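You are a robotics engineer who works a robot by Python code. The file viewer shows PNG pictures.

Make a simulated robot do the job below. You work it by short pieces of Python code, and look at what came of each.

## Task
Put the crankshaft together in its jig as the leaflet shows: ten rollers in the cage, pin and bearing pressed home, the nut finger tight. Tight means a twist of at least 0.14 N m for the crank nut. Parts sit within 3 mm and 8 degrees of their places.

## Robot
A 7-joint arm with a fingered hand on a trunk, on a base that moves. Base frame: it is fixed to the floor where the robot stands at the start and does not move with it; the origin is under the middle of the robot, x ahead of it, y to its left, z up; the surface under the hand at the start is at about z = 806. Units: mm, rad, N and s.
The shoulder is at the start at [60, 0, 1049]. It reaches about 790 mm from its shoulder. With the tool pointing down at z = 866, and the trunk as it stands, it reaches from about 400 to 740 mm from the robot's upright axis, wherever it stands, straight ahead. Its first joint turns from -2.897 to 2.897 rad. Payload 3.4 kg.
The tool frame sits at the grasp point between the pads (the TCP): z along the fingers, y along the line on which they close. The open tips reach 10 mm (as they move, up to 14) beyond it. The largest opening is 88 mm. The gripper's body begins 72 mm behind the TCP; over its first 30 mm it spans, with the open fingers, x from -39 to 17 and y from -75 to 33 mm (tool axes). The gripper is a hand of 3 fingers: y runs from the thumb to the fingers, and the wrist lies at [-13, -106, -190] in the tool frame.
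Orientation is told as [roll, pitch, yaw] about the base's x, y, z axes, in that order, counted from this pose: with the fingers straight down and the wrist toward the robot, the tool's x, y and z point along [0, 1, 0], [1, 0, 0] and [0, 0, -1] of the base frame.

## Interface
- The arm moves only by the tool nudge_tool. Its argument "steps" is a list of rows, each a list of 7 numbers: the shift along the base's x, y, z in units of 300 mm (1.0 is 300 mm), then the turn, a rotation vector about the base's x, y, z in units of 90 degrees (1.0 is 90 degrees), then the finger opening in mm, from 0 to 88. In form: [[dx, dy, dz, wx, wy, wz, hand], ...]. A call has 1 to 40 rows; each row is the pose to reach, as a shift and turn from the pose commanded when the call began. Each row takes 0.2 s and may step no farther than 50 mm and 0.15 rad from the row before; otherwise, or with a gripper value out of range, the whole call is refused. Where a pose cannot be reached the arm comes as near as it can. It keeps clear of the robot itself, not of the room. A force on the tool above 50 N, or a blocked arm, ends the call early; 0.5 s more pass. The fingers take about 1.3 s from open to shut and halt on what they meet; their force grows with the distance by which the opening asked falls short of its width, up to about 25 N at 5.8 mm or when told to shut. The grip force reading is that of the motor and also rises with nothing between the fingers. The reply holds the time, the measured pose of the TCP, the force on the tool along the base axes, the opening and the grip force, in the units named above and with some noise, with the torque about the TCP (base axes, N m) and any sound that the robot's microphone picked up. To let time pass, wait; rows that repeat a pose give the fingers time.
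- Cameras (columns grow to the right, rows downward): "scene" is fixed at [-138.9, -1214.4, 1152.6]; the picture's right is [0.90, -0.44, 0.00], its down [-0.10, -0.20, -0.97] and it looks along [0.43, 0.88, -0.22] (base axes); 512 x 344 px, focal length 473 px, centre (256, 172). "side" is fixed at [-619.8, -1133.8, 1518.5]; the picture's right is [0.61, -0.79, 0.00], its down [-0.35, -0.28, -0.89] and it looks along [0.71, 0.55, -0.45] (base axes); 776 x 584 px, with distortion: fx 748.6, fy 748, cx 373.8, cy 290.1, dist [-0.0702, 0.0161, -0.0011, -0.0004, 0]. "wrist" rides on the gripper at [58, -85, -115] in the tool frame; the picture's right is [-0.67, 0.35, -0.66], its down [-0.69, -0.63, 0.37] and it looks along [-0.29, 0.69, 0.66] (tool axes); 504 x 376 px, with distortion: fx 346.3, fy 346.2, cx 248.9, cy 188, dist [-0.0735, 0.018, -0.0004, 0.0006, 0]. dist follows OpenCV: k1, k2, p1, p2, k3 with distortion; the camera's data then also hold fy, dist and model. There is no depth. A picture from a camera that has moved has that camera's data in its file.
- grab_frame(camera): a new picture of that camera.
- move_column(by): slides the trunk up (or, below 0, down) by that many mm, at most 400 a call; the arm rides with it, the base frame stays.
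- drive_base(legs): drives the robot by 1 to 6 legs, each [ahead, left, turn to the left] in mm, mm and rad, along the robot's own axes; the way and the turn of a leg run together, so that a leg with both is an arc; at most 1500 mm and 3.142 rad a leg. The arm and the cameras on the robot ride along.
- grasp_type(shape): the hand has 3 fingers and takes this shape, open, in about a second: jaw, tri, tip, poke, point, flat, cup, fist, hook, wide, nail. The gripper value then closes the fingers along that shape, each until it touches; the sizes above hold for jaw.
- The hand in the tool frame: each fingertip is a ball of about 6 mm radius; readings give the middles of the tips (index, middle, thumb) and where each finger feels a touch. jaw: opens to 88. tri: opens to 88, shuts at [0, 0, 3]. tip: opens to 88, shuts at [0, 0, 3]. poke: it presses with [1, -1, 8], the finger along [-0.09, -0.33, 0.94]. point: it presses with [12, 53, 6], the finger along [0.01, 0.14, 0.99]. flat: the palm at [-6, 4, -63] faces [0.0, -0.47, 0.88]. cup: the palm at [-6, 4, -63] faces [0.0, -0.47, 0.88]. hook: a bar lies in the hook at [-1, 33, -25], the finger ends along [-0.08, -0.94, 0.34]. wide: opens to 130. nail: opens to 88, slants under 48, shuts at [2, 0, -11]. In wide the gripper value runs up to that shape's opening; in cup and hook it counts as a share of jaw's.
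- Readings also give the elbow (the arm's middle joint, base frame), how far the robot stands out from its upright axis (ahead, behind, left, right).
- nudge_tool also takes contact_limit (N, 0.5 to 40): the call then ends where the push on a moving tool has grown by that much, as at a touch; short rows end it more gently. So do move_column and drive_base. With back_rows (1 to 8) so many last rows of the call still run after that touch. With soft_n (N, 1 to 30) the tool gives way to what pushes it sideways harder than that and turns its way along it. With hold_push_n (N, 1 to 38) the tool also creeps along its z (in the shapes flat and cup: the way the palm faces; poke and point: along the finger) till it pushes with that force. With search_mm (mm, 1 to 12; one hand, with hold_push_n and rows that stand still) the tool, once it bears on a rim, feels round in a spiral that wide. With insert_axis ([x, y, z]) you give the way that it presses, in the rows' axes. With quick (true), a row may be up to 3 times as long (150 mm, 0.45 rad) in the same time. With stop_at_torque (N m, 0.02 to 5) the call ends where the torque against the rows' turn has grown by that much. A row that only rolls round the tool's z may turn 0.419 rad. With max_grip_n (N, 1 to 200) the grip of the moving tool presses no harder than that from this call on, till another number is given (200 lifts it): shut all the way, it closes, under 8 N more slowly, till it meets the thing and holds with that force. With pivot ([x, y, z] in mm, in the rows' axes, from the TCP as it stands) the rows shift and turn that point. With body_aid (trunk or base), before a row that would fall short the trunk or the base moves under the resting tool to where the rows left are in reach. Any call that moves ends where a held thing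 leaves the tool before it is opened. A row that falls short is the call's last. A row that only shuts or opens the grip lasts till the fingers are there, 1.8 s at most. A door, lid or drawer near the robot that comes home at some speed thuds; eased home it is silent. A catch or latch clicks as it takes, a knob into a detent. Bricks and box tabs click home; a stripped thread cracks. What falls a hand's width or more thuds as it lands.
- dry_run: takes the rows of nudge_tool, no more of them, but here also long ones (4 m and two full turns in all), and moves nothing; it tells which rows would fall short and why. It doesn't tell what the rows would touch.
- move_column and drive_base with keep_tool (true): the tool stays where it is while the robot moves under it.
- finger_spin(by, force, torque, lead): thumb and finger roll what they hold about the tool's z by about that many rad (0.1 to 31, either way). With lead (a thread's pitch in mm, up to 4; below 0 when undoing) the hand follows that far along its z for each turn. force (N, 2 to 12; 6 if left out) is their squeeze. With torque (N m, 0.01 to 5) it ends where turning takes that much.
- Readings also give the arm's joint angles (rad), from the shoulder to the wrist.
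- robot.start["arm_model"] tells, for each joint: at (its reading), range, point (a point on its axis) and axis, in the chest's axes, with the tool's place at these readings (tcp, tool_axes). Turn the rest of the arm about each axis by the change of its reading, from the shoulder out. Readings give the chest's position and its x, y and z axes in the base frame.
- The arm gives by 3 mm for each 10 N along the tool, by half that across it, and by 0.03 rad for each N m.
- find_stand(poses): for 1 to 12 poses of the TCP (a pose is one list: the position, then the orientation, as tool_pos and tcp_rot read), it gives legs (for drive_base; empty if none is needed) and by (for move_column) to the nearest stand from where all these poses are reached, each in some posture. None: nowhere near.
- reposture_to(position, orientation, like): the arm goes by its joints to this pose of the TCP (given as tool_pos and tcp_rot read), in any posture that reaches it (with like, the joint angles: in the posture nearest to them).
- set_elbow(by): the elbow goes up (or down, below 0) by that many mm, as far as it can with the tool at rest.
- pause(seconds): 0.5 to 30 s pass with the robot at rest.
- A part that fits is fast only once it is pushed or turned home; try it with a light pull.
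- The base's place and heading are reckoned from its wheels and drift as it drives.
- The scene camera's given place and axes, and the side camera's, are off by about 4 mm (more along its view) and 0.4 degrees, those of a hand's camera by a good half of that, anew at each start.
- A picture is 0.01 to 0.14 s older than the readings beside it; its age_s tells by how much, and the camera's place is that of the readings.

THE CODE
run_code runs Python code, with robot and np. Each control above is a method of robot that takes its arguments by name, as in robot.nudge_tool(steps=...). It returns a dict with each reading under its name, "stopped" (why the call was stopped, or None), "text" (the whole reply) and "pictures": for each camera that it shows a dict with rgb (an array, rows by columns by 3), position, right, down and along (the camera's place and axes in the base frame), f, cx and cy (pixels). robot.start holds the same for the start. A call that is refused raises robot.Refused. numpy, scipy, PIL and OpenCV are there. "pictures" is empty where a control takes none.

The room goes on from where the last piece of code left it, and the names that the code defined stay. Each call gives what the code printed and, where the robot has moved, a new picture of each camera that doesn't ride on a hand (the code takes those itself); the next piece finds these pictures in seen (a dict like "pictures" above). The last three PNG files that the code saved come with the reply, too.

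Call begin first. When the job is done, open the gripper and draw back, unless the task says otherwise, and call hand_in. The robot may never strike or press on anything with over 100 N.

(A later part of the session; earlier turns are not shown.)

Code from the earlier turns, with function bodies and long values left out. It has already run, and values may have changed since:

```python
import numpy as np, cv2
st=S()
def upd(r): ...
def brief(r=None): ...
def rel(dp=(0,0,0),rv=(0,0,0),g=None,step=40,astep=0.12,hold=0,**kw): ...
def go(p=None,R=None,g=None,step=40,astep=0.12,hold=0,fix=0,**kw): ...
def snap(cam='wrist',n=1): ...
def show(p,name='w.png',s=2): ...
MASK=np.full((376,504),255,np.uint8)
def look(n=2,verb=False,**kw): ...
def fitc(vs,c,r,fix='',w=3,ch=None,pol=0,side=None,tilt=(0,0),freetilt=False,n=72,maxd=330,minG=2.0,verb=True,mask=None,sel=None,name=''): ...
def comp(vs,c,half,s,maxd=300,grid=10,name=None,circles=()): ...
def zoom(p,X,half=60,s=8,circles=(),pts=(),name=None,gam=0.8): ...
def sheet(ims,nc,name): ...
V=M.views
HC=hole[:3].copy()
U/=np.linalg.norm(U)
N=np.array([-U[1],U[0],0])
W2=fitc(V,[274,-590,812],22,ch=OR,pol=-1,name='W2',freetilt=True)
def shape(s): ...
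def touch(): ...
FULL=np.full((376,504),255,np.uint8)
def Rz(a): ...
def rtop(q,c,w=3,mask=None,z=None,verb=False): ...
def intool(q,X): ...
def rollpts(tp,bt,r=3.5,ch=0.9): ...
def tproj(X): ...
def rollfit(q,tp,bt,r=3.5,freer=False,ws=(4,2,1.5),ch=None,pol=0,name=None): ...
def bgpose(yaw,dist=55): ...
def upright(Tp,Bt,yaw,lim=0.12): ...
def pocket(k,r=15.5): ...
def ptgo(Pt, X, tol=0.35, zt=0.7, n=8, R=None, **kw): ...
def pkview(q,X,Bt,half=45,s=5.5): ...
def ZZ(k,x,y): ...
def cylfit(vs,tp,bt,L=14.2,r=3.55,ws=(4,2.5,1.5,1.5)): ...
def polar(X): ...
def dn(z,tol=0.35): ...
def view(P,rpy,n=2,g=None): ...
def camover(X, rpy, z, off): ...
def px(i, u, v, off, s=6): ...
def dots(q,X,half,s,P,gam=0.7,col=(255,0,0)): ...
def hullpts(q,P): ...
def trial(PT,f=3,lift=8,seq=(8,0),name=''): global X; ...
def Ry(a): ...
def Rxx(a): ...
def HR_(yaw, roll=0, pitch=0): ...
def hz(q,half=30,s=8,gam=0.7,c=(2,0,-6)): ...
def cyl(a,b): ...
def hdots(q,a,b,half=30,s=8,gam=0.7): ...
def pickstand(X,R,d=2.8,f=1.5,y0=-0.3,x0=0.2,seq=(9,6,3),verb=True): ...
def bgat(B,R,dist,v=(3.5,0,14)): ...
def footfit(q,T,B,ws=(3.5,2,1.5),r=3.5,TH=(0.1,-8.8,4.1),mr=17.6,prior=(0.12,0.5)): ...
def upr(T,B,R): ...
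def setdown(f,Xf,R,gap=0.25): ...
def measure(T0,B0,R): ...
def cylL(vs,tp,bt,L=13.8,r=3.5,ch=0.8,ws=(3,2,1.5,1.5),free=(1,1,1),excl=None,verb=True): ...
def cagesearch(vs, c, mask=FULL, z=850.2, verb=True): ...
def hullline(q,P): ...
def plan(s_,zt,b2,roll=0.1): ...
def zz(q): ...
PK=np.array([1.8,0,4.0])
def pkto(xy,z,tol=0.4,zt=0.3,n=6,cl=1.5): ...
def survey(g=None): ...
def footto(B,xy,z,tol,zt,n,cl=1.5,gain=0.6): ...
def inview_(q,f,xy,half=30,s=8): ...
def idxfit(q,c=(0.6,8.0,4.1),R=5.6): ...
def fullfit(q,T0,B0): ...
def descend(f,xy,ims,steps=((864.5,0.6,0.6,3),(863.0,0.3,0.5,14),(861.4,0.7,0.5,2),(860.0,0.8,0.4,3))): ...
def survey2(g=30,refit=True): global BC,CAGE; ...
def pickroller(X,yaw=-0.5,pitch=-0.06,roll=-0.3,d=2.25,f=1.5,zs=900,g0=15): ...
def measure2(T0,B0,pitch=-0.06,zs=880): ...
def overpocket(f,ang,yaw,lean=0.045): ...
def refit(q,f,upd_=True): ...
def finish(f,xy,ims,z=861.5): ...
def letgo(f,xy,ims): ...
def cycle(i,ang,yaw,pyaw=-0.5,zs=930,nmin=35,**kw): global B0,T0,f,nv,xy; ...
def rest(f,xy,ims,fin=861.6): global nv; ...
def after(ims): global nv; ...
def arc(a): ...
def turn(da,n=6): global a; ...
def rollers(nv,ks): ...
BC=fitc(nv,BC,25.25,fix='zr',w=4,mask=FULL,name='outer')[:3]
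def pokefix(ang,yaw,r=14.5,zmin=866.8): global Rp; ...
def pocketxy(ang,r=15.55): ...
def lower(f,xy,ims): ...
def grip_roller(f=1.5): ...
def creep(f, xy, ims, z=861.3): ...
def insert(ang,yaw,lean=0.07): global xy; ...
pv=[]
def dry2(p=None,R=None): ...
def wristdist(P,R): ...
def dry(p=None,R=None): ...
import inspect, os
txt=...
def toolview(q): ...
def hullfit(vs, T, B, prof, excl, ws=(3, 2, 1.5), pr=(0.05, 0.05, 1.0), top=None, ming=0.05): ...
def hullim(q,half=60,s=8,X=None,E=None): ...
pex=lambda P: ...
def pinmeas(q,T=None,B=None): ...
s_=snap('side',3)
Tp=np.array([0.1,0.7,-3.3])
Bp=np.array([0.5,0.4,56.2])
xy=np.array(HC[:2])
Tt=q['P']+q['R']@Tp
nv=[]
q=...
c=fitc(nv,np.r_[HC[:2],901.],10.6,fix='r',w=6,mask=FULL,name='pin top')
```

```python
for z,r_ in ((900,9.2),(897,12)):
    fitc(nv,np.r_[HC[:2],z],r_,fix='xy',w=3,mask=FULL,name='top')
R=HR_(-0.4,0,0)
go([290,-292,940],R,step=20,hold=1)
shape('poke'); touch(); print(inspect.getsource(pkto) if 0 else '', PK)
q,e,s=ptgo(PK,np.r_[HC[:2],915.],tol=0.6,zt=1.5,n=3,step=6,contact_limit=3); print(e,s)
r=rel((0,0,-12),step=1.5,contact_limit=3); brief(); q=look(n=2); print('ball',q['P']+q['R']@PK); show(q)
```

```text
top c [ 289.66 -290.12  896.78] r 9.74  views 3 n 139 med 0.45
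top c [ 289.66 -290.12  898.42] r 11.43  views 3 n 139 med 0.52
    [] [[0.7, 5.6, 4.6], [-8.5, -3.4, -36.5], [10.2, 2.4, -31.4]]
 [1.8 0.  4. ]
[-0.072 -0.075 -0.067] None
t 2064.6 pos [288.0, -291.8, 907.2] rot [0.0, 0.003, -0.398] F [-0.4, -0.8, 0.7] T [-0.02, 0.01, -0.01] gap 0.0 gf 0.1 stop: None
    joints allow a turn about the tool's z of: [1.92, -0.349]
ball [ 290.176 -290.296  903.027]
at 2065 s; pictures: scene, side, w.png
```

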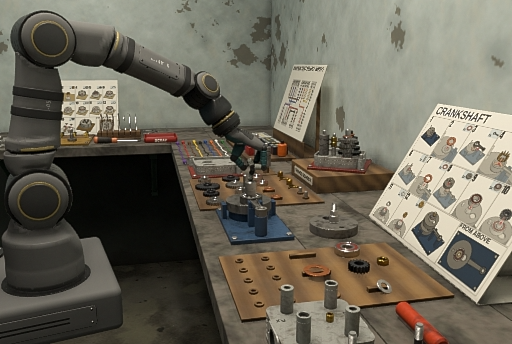

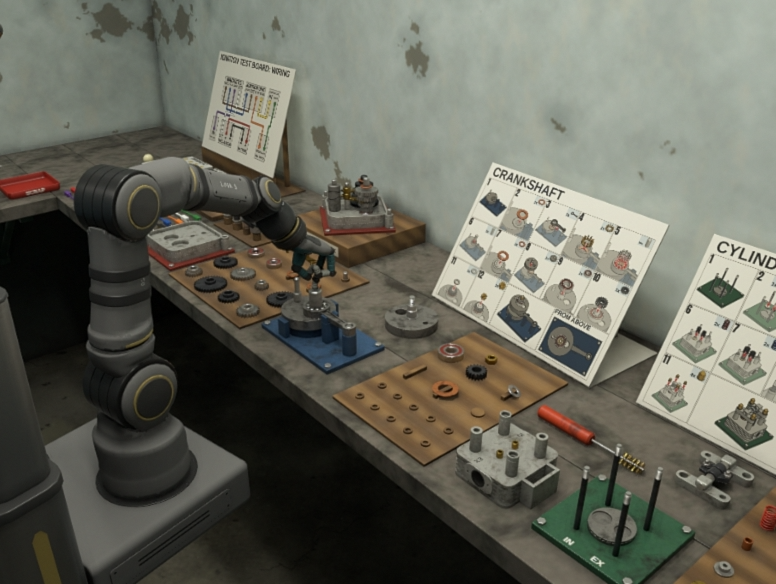

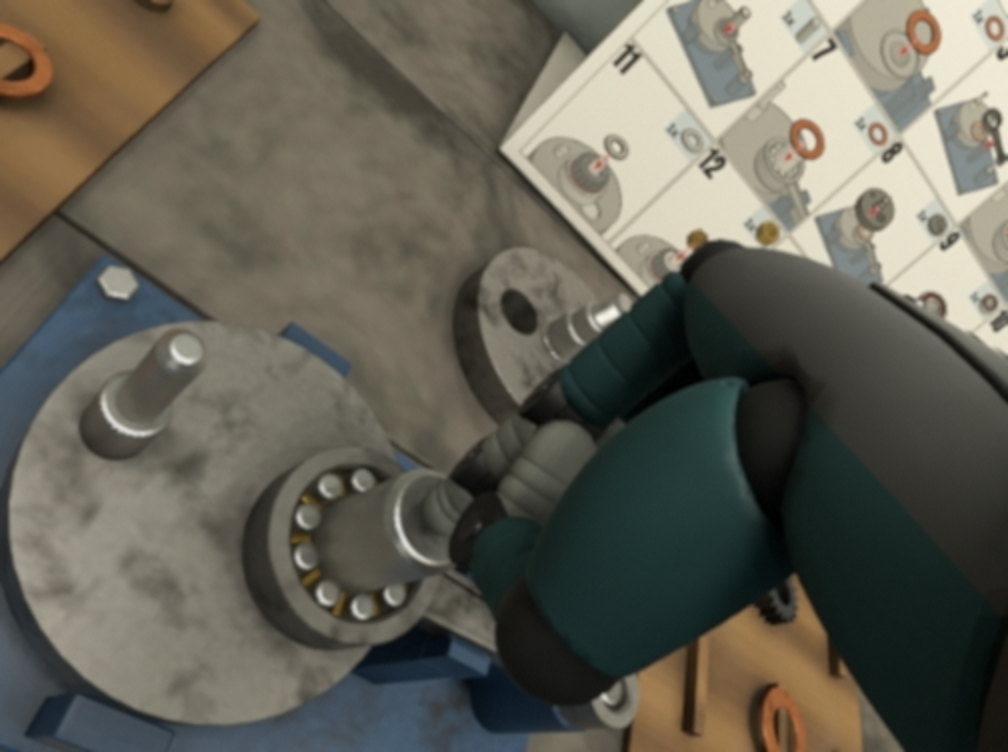

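```python
for i in range(10):
    r=rel((0,0,-2),step=1,hold=2); q=look(n=1); F=r.get('mean force',r['ft_force'])
    print(i,'ball',(q['P']+q['R']@PK).round(1),'F',F,r['fingertips'][0],r['stopped'],[l for l in r['text'].split('\n') if 'sound' in l or 'hear' in l])
    if F[2]>30 or r['stopped']: break
q=look(n=2); show(q)
```

```text
0 ball [ 289.3 -290.7  901.6] F [-0.18, -0.23, 1.91] [1.9, -0.3, 3.3] None []
1 ball [ 289.4 -290.   900.2] F [0.67, 0.02, 3.35] [1.9, -0.3, 3.3] None []
2 ball [ 290.1 -290.5  899.2] F [0.37, 0.28, 5.33] [1.6, 0.4, 1.6] None []
3 ball [ 290.2 -290.7  898.8] F [-0.08, 0.34, 7.25] [1.6, 0.4, 1.6] None []
4 ball [ 290.5 -290.1  898.2] F [0.16, 0.8, 10.39] [1.6, -0.1, 3.1] None []
5 ball [ 290.4 -290.6  897.7] F [1.14, 1.23, 13.99] [1.6, -0.1, 3.1] None []
6 ball [ 290.1 -289.7  894.1] F [0.11, 0.63, 10.56] [1.6, -0.1, 3.1] None ['heard: snap']
7 ball [ 290.3 -289.5  893.7] F [-0.88, 0.08, 12.75] [2.1, -0.1, 1.9] None []
8 ball [ 290.3 -289.5  893.2] F [-0.7, 0.46, 16.87] [2.7, -1.2, 2.3] None []
9 ball [ 290.8 -290.   893.3] F [-0.21, 1.3, 21.59] [2.7, -1.2, 2.3] None []
at 2076 s; pictures: scene, side, w.png
```

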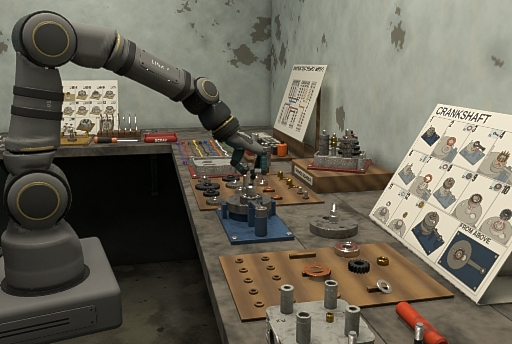

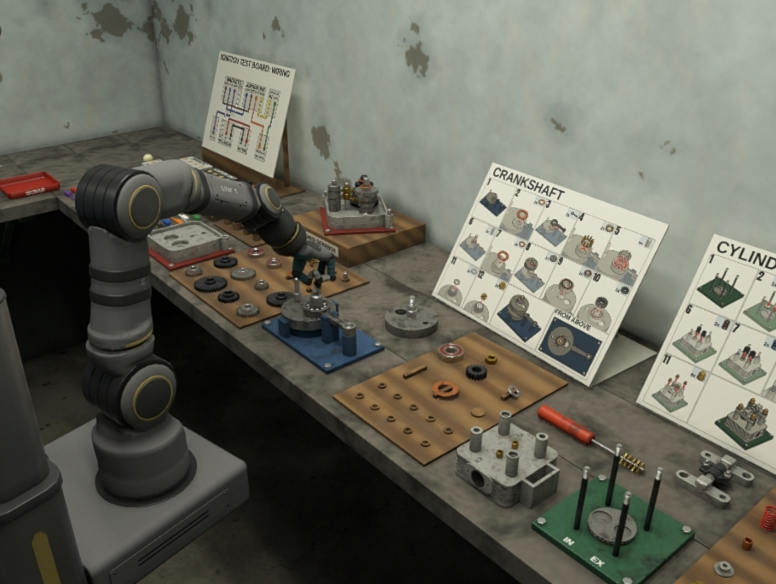

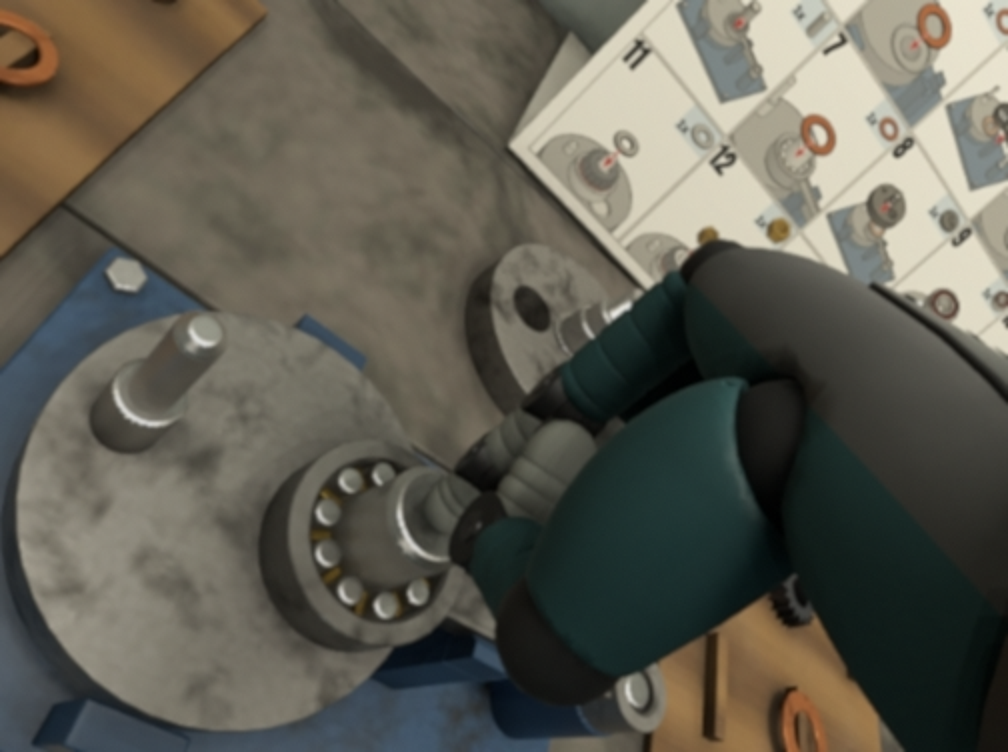

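```python
def heard(r=None): return [l for l in (r or st.r)['text'].split('\n') if 'heard' in l]
for i in range(2):
    r=rel((0,0,-2),step=1,hold=2); q=look(n=1); F=r.get('mean force',r['ft_force'])
    print(i,'ball',(q['P']+q['R']@PK).round(1),'F',F,r['fingertips'][0],r['stopped'],heard())
rel((0,0,16),step=2,hold=1); rel((0,0,25),step=8,hold=1); brief()
nv=[]
for P,R in (([290,-328,930],HR_(-0.9,0,0)),([310,-325,930],HR_(-0.2,0,0.1)),([300,-315,930],HR_(0.4,0.1,0.1)),([275,-315,925],HR_(-0.4,-0.3,0))):
    q=view(P,R,n=3)
    if q: q['mask']=FULL; nv.append(q); print(q['n'])
c=fitc(nv,np.r_[HC[:2],888.],9.7,fix='',w=3,mask=FULL,name='pin top')
sheet([zoom(v,np.r_[HC[:2],875],70,4,circles=[(c[:3],c[3]),(BC,25.25)]) for v in nv],2,'z.png')
```

```text
0 ball [ 290.1 -289.6  893.1] F [-1.75, 0.76, 25.7] [2.7, -1.2, 2.3] None []
1 ball [ 290.8 -289.9  893.3] F [-2.55, -0.32, 30.1] [2.7, -1.2, 2.3] None []
t 2081.5 pos [288.5, -292.8, 923.7] rot [0.0, 0.001, -0.397] F [-0.2, -0.2, -0.8] T [-0.03, 0.02, 0.03] gap 0.0 gf 0.0 stop: None
    joints allow a turn about the tool's z of: [1.92, -2.793]
232
192
133
243
pin top c [ 290.38 -290.56  887.54] r 10.22  views 4 n 244 med 0.14
at 2090 s; pictures: scene, side, z.png
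```

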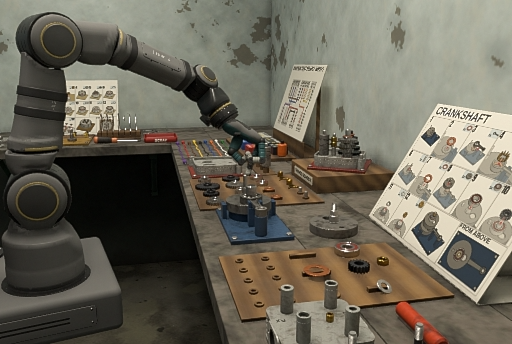

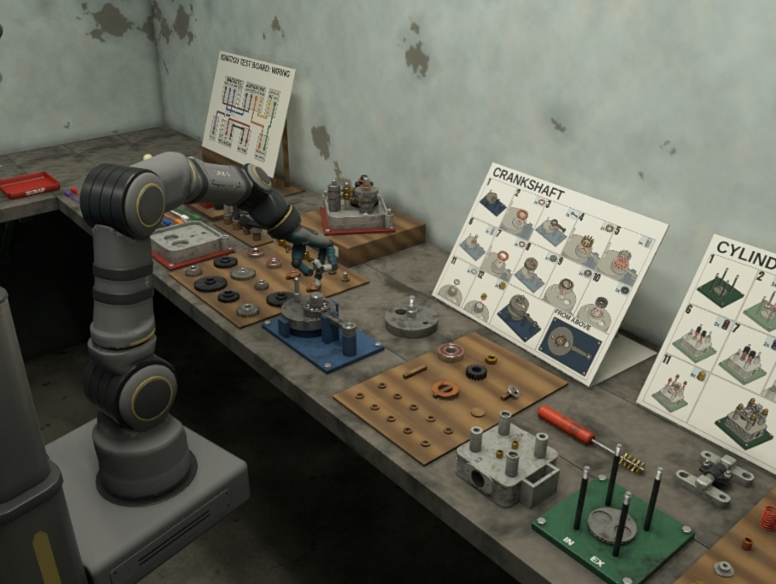

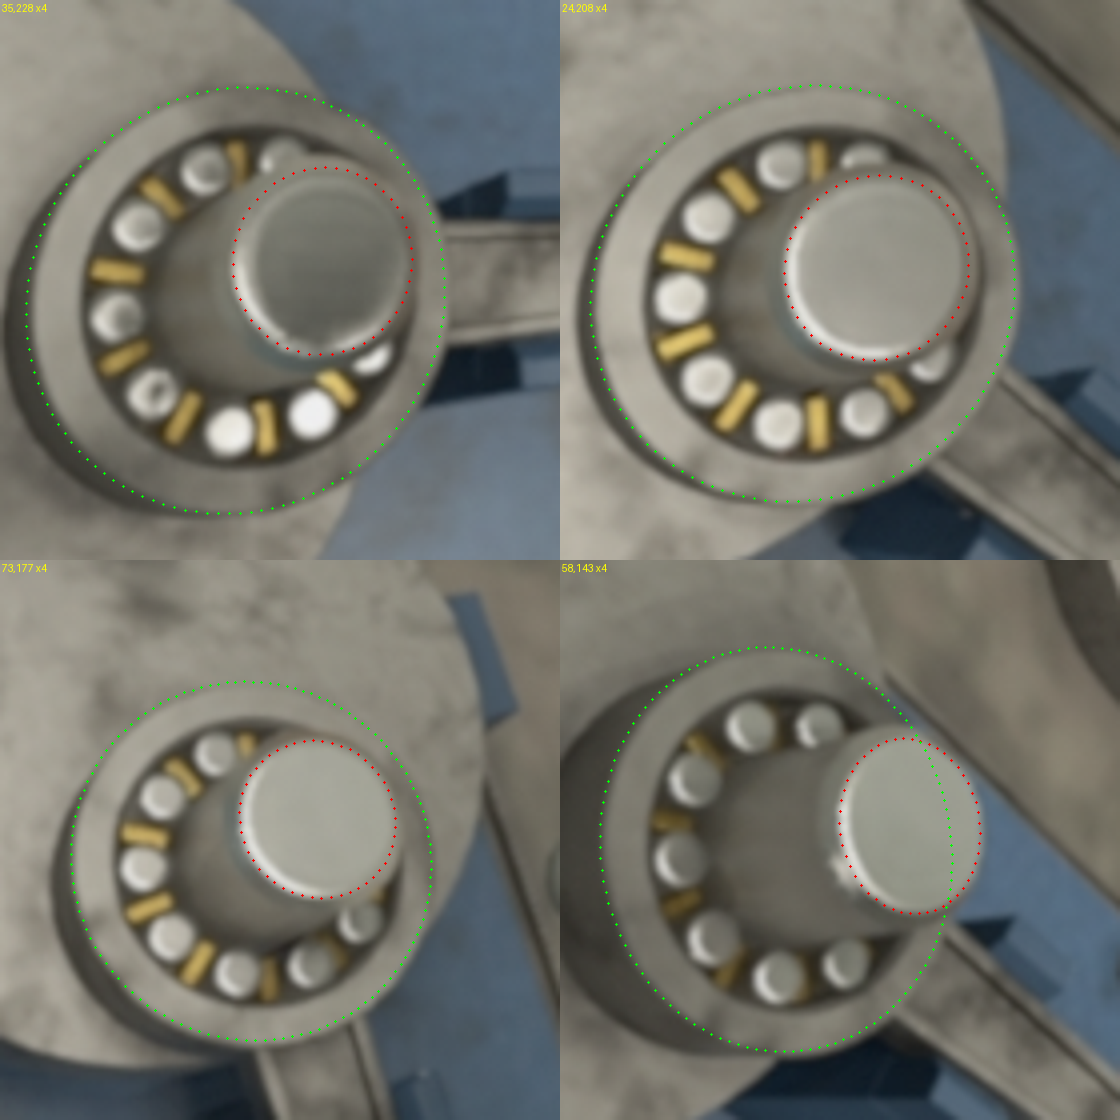

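```python
PINH=np.r_[HC[:2],887.6]
go([300,-330,950],HR_(-0.4,0,0),step=20,hold=1)
ims=[]
for P,R in (([330,-345,950],HR_(-0.4,0.25,0.25)),([310,-350,955],HR_(-0.4,0.4,0.45))):
    q=view(P,R,n=3)
    if q: print(q['n'],q['position']); ims.append(zoom(q,np.r_[HC[:2],870],50,7))
s_=snap('side',4); ims.append(zoom(s_,np.r_[HC[:2],870],25,14))
sheet(ims,2,'z.png'); print(st.r['elbow'])
```

```text
215 [ 296.163 -300.616 1089.561]
169 [ 295.433 -333.015 1103.918]
[-46.5, -356.5, 1178.5]
at 2094 s; pictures: scene, side, z.png
```

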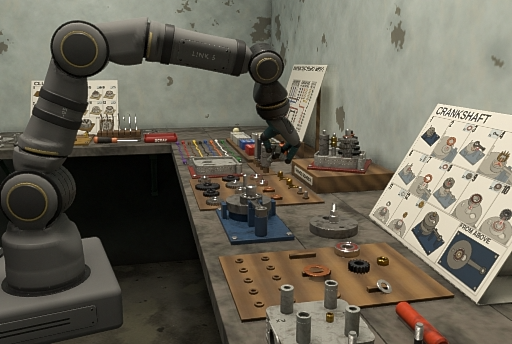

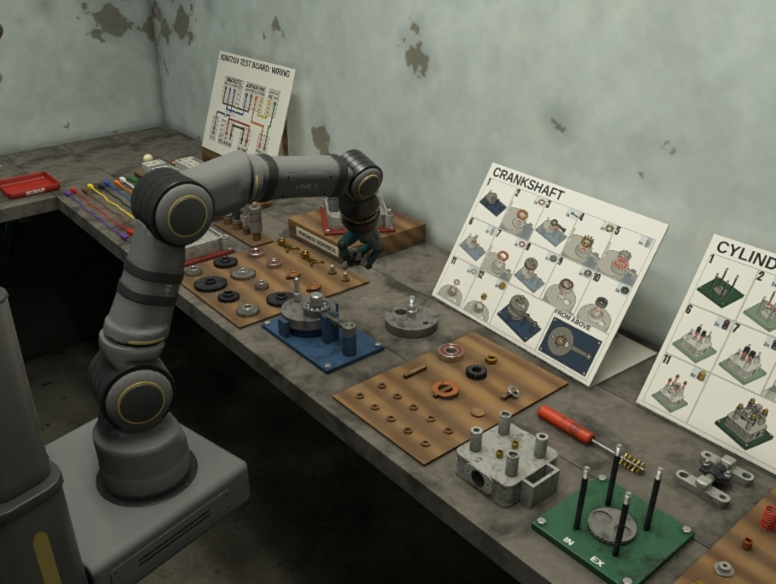

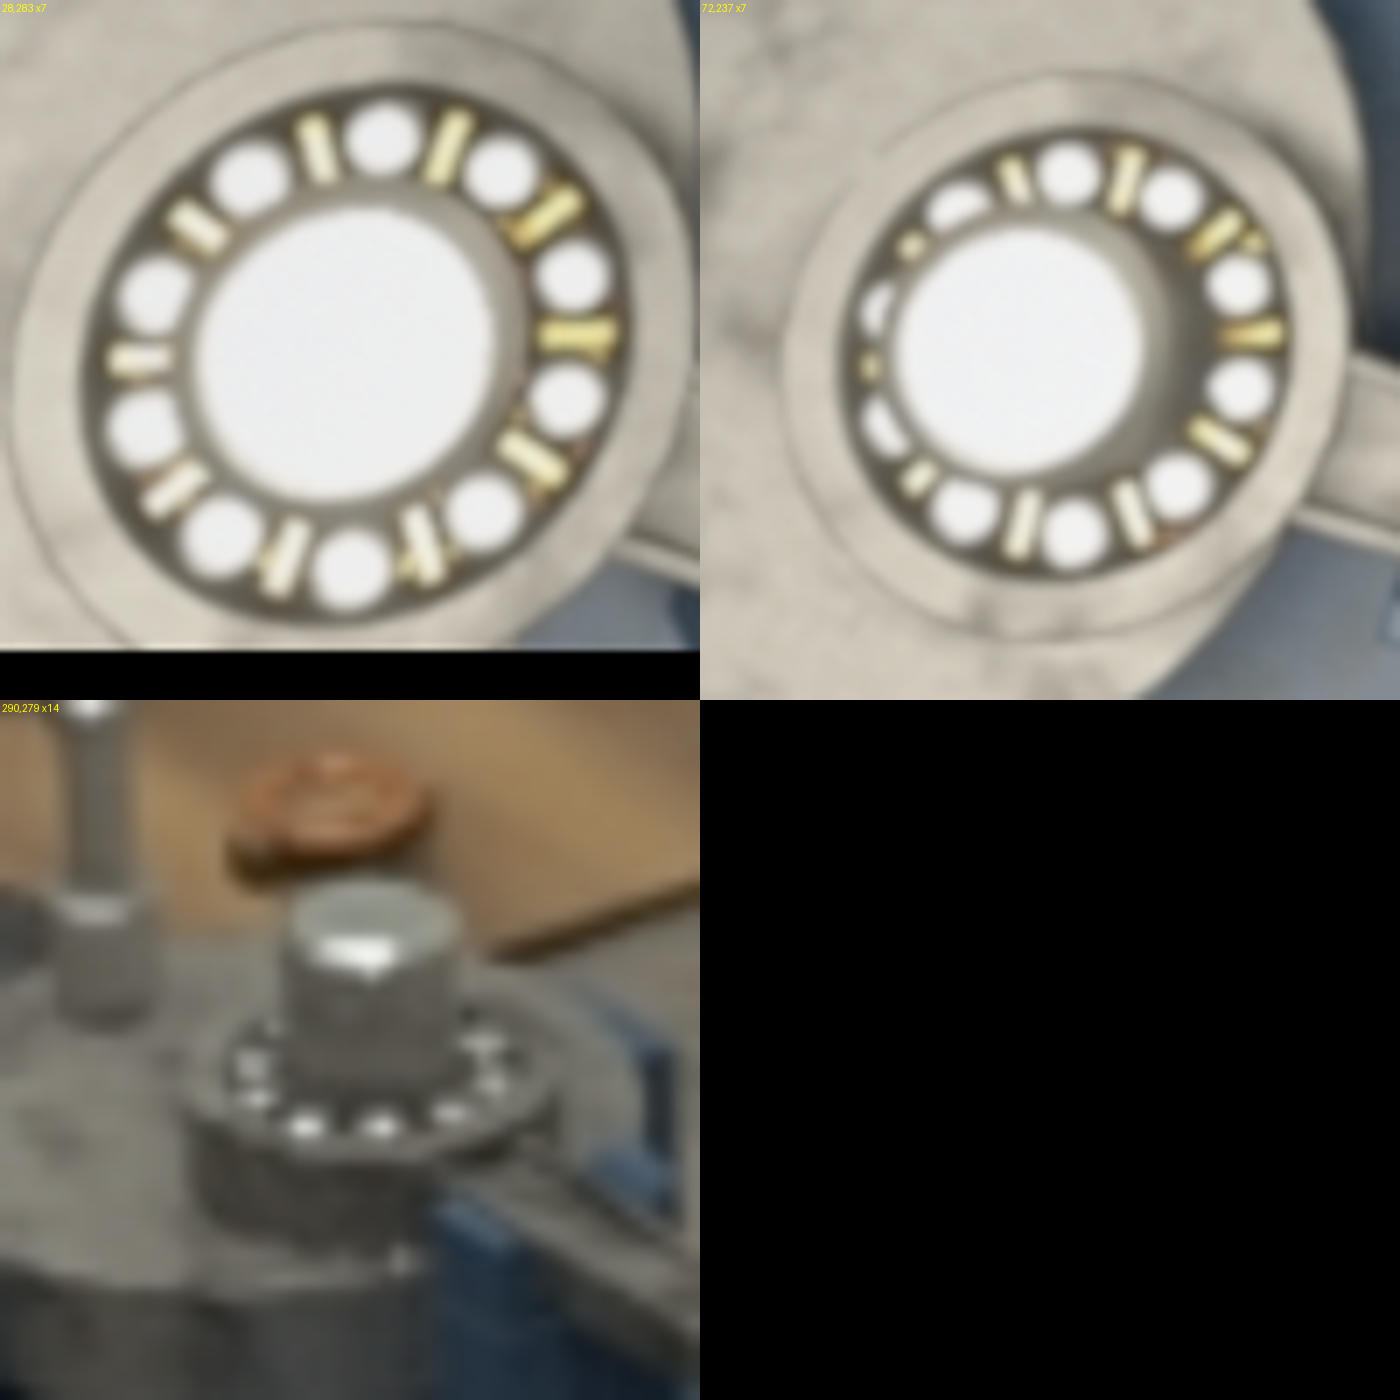

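```python
go([300,-420,950],HR_(-0.4,0,0),step=25,astep=0.09,hold=1)
shape('nail'); touch()
wv=[]
for P,R in (([290,-625,900],HR_(-0.4,0,0)),([280,-625,885],HR_(-0.9,0,0)),([300,-620,885],HR_(0.2,0,0)),([255,-610,880],HR_(-0.25,-0.3,0))):
    q=view(P,R,n=3,g=60)
    if q: q['mask']=MASK; wv.append(q); print(q['n'])
c=fitc(wv,W2,21.55,fix='r',w=3,name='outer',freetilt=True,mask=FULL); c2=fitc(wv,W2,12.7,fix='r',w=2,name='inner',mask=FULL)
sheet([zoom(v,W2,80,4,circles=[(c[:3],c[3])]) for v in wv],2,'z.png'); print(st.r['elbow'])
```

```text
[] [[-0.1, 46.8, 3.2], [-8.3, -3.4, -39.4], [-0.4, -47.1, 2.0]]
86
126
149
88
Traceback (most recent call last):
  File "code195", line 7, in <module>
    c=fitc(wv,W2,21.55,fix='r',w=3,name='outer',freetilt=True,mask=FULL); c2=fitc(wv,W2,12.7,fix='r',w=2,name='inner',mask=FULL)
IndexError: boolean index did not match indexed array along axis 0; size of axis is 9 but size of corresponding boolean axis is 6
at 2106 s; pictures: scene, side
```

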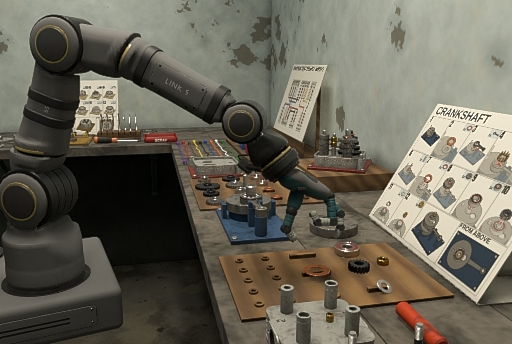

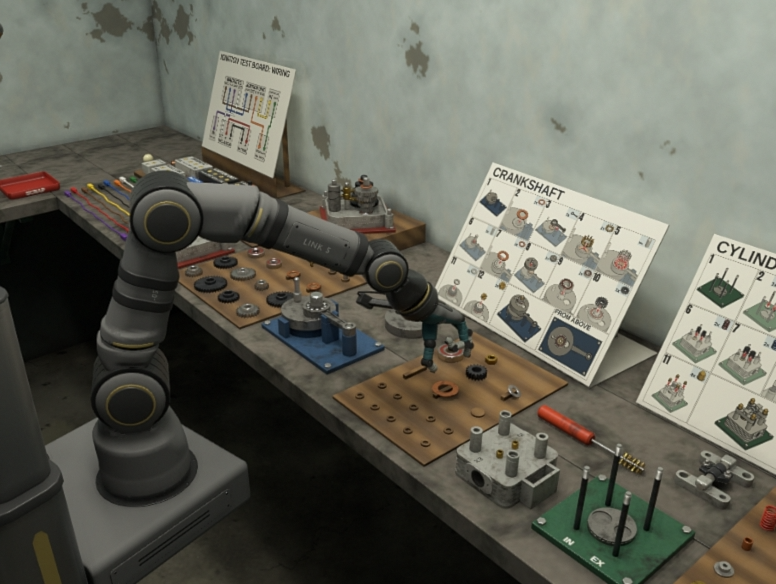

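```python
print(W2); W2=np.array(W2[:3])
c=fitc(wv,W2,21.55,fix='r',w=3,name='outer',freetilt=True,mask=FULL); c2=fitc(wv,W2,12.7,fix='r',w=2,name='inner',mask=FULL)
sheet([zoom(v,W2,80,4,circles=[(c[:3],c[3])]) for v in wv],2,'z.png'); print(st.r['elbow'])
for v in wv: v['mask']=FULL
comp(wv[:3],np.r_[W2[:2],812.],45,9,name='c.png')
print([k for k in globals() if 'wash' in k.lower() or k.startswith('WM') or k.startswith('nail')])
```

```text
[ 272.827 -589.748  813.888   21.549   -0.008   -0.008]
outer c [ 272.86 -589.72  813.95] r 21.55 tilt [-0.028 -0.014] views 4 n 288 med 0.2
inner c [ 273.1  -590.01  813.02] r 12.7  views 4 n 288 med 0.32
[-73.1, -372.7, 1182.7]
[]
at 2106 s; pictures: z.png, c.png
```

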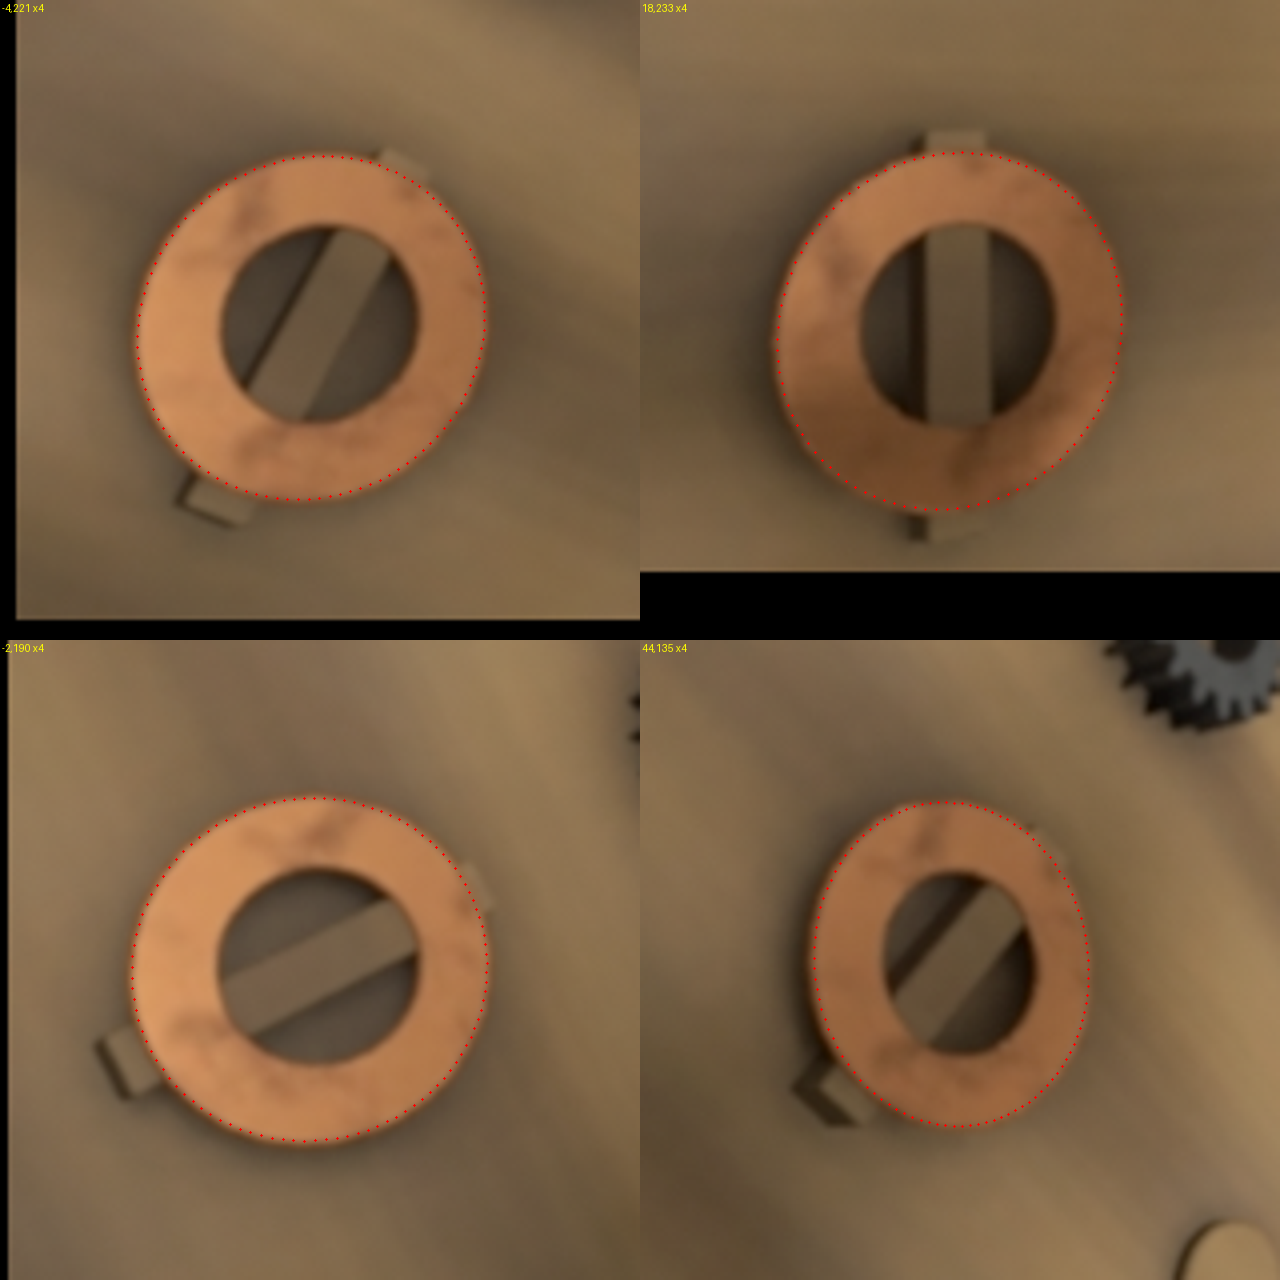

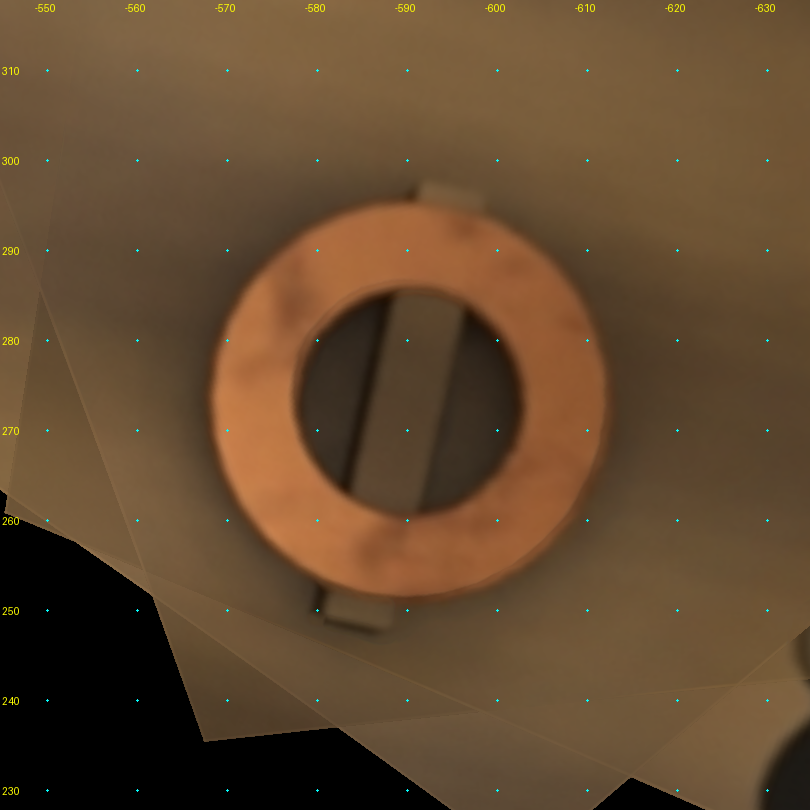

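```python
for v in wv: v['mask']=MASK
comp(wv+pv+[v for v in V if 'rgb' in v],np.array([330,-620,805.]),120,5,grid=20,name='c.png')
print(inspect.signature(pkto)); 
i=txt.find('def pkto'); print(txt[i:i+900] if i>0 else 'none')
i=txt.find('def home'); print(txt[i:i+900] if i>0 else 'none')
```

```text
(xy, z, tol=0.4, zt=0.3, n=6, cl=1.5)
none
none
at 2106 s; pictures: c.png
```

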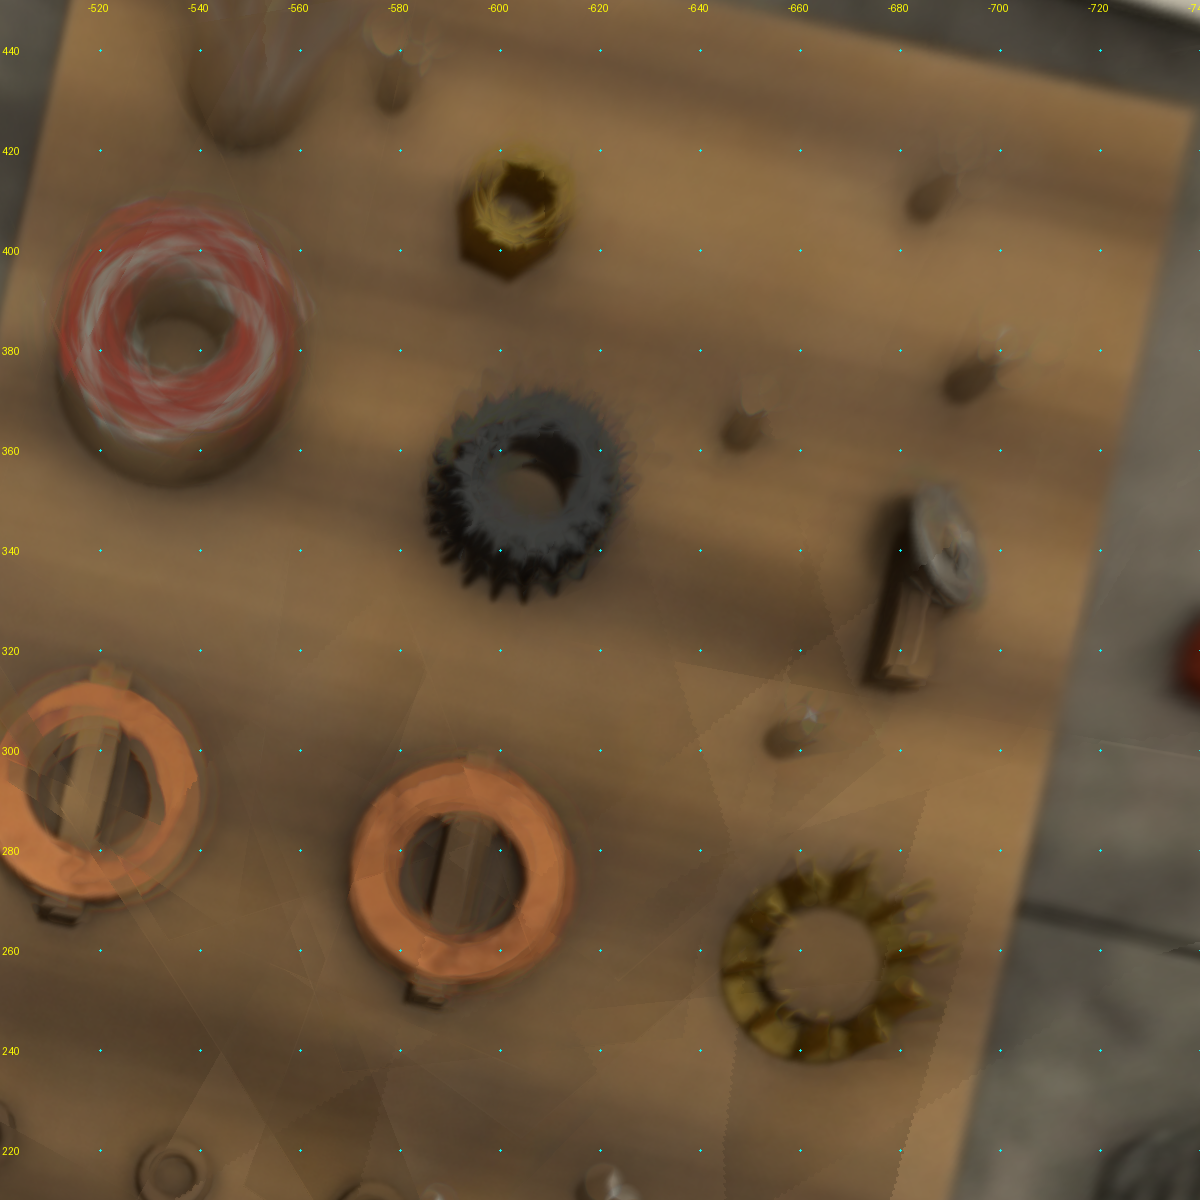

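```python
U3=np.r_[U[:2],0]; N3=np.r_[N[:2],0]
R=HR_(-0.3,0,0)
go([275,-600,880],R,step=20,hold=1); shape('poke')
def wp(s,zb): return np.r_[W2[:2]+s*U3[:2],zb+5.6]
q,e,s=ptgo(PK,wp(7.3,824),tol=0.6,zt=1.5,n=3,step=12); print(e,s,q['n'])
q,e,s=ptgo(PK,wp(7.3,815.5),tol=0.4,zt=0.7,n=5,step=2,contact_limit=2); print(e,s,q['n'])
ims=[zoom(look(n=1),W2,70,4)]
for s_,zb in ((7.4,812),(9.5,809.5),(12.5,807),(16,805.8)):
    q,e,s=ptgo(PK,wp(s_,zb),tol=0.8,zt=0.7,n=2,step=1.2,contact_limit=2.5); print(s_,e.round(1),s,q['n'],st.r.get('mean force',st.r['ft_force'])); ims.append(zoom(q,W2,70,4))
    if s: break
sheet(ims,3,'z.png')
```

```text
[-0.086 -0.168 -0.395] None 70
[ 0.325 -0.255  0.03 ] None 75
7.4 [-0.9  0.3 -0.5] None 69 [-0.1, -0.5, -0.2]
9.5 [0.4 0.  0.1] None 68 [-1.0, 0.1, -0.5]
12.5 [ 0.1 -0.6  0.2] None 66 [0.1, 0.2, -0.1]
16 [0.3 0.6 0.2] None 59 [0.9, -0.1, -0.6]
at 2123 s; pictures: scene, side, z.png
```

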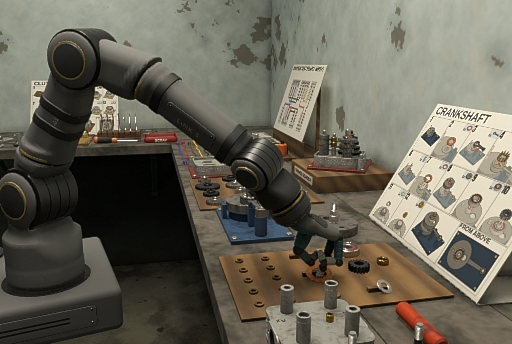

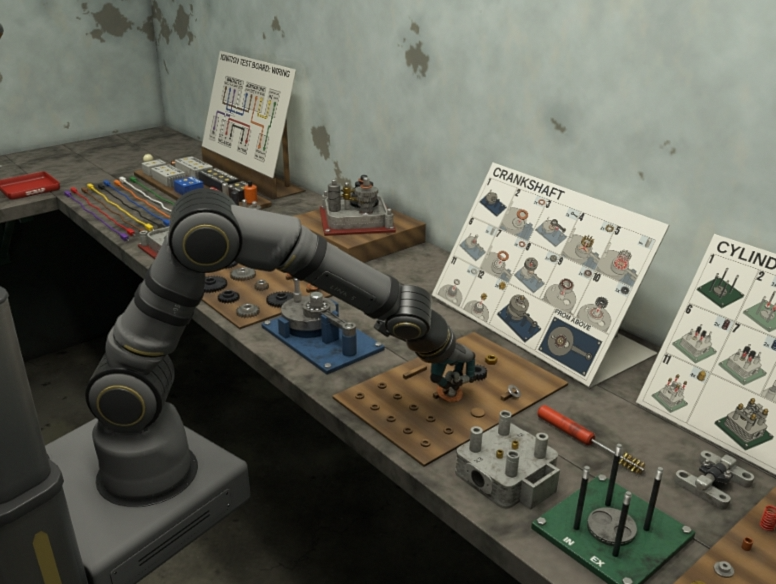

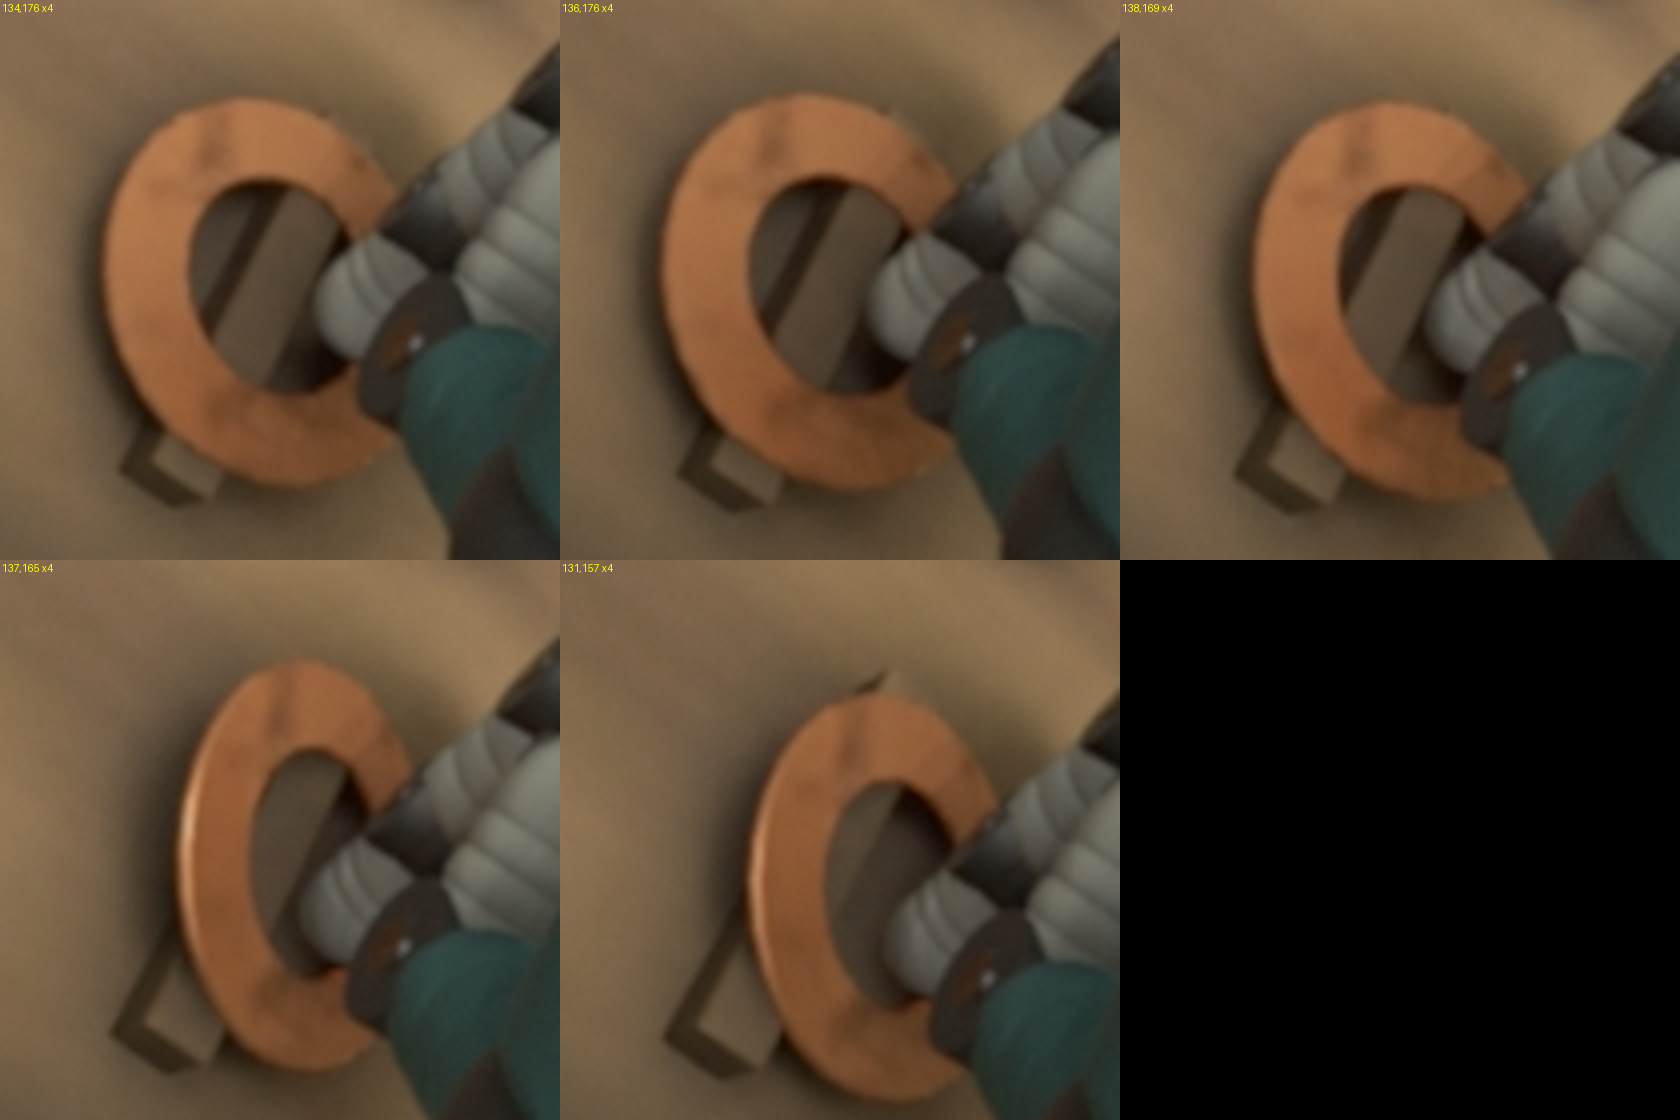

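```python
ims=[]
for s_,zb in ((22,805.3),(28,805.0),(34,804.8),(39,804.8)):
    q,e,s=ptgo(PK,wp(s_,zb),tol=1.2,zt=0.5,n=2,step=1.5,contact_limit=2.5); print(s_,e.round(1),s,q['n'],st.r.get('mean force',st.r['ft_force'])); ims.append(zoom(q,wp(s_-8,800),70,4))
    if s: break
sheet(ims,3,'z.png')
```

```text
22 [-0.4 -0.8  0.4] None 56 [-0.1, 0.8, 1.1]
28 [-0.3  0.2 -0.4] None 57 [0.5, 0.3, 0.4]
34 [ 1.4 -0.   0.5] None 50 [1.0, -0.3, 0.8]
39 [-1.1 -0.1 -0.8] None 48 [-0.7, 0.6, 0.2]
at 2131 s; pictures: scene, side, z.png
```

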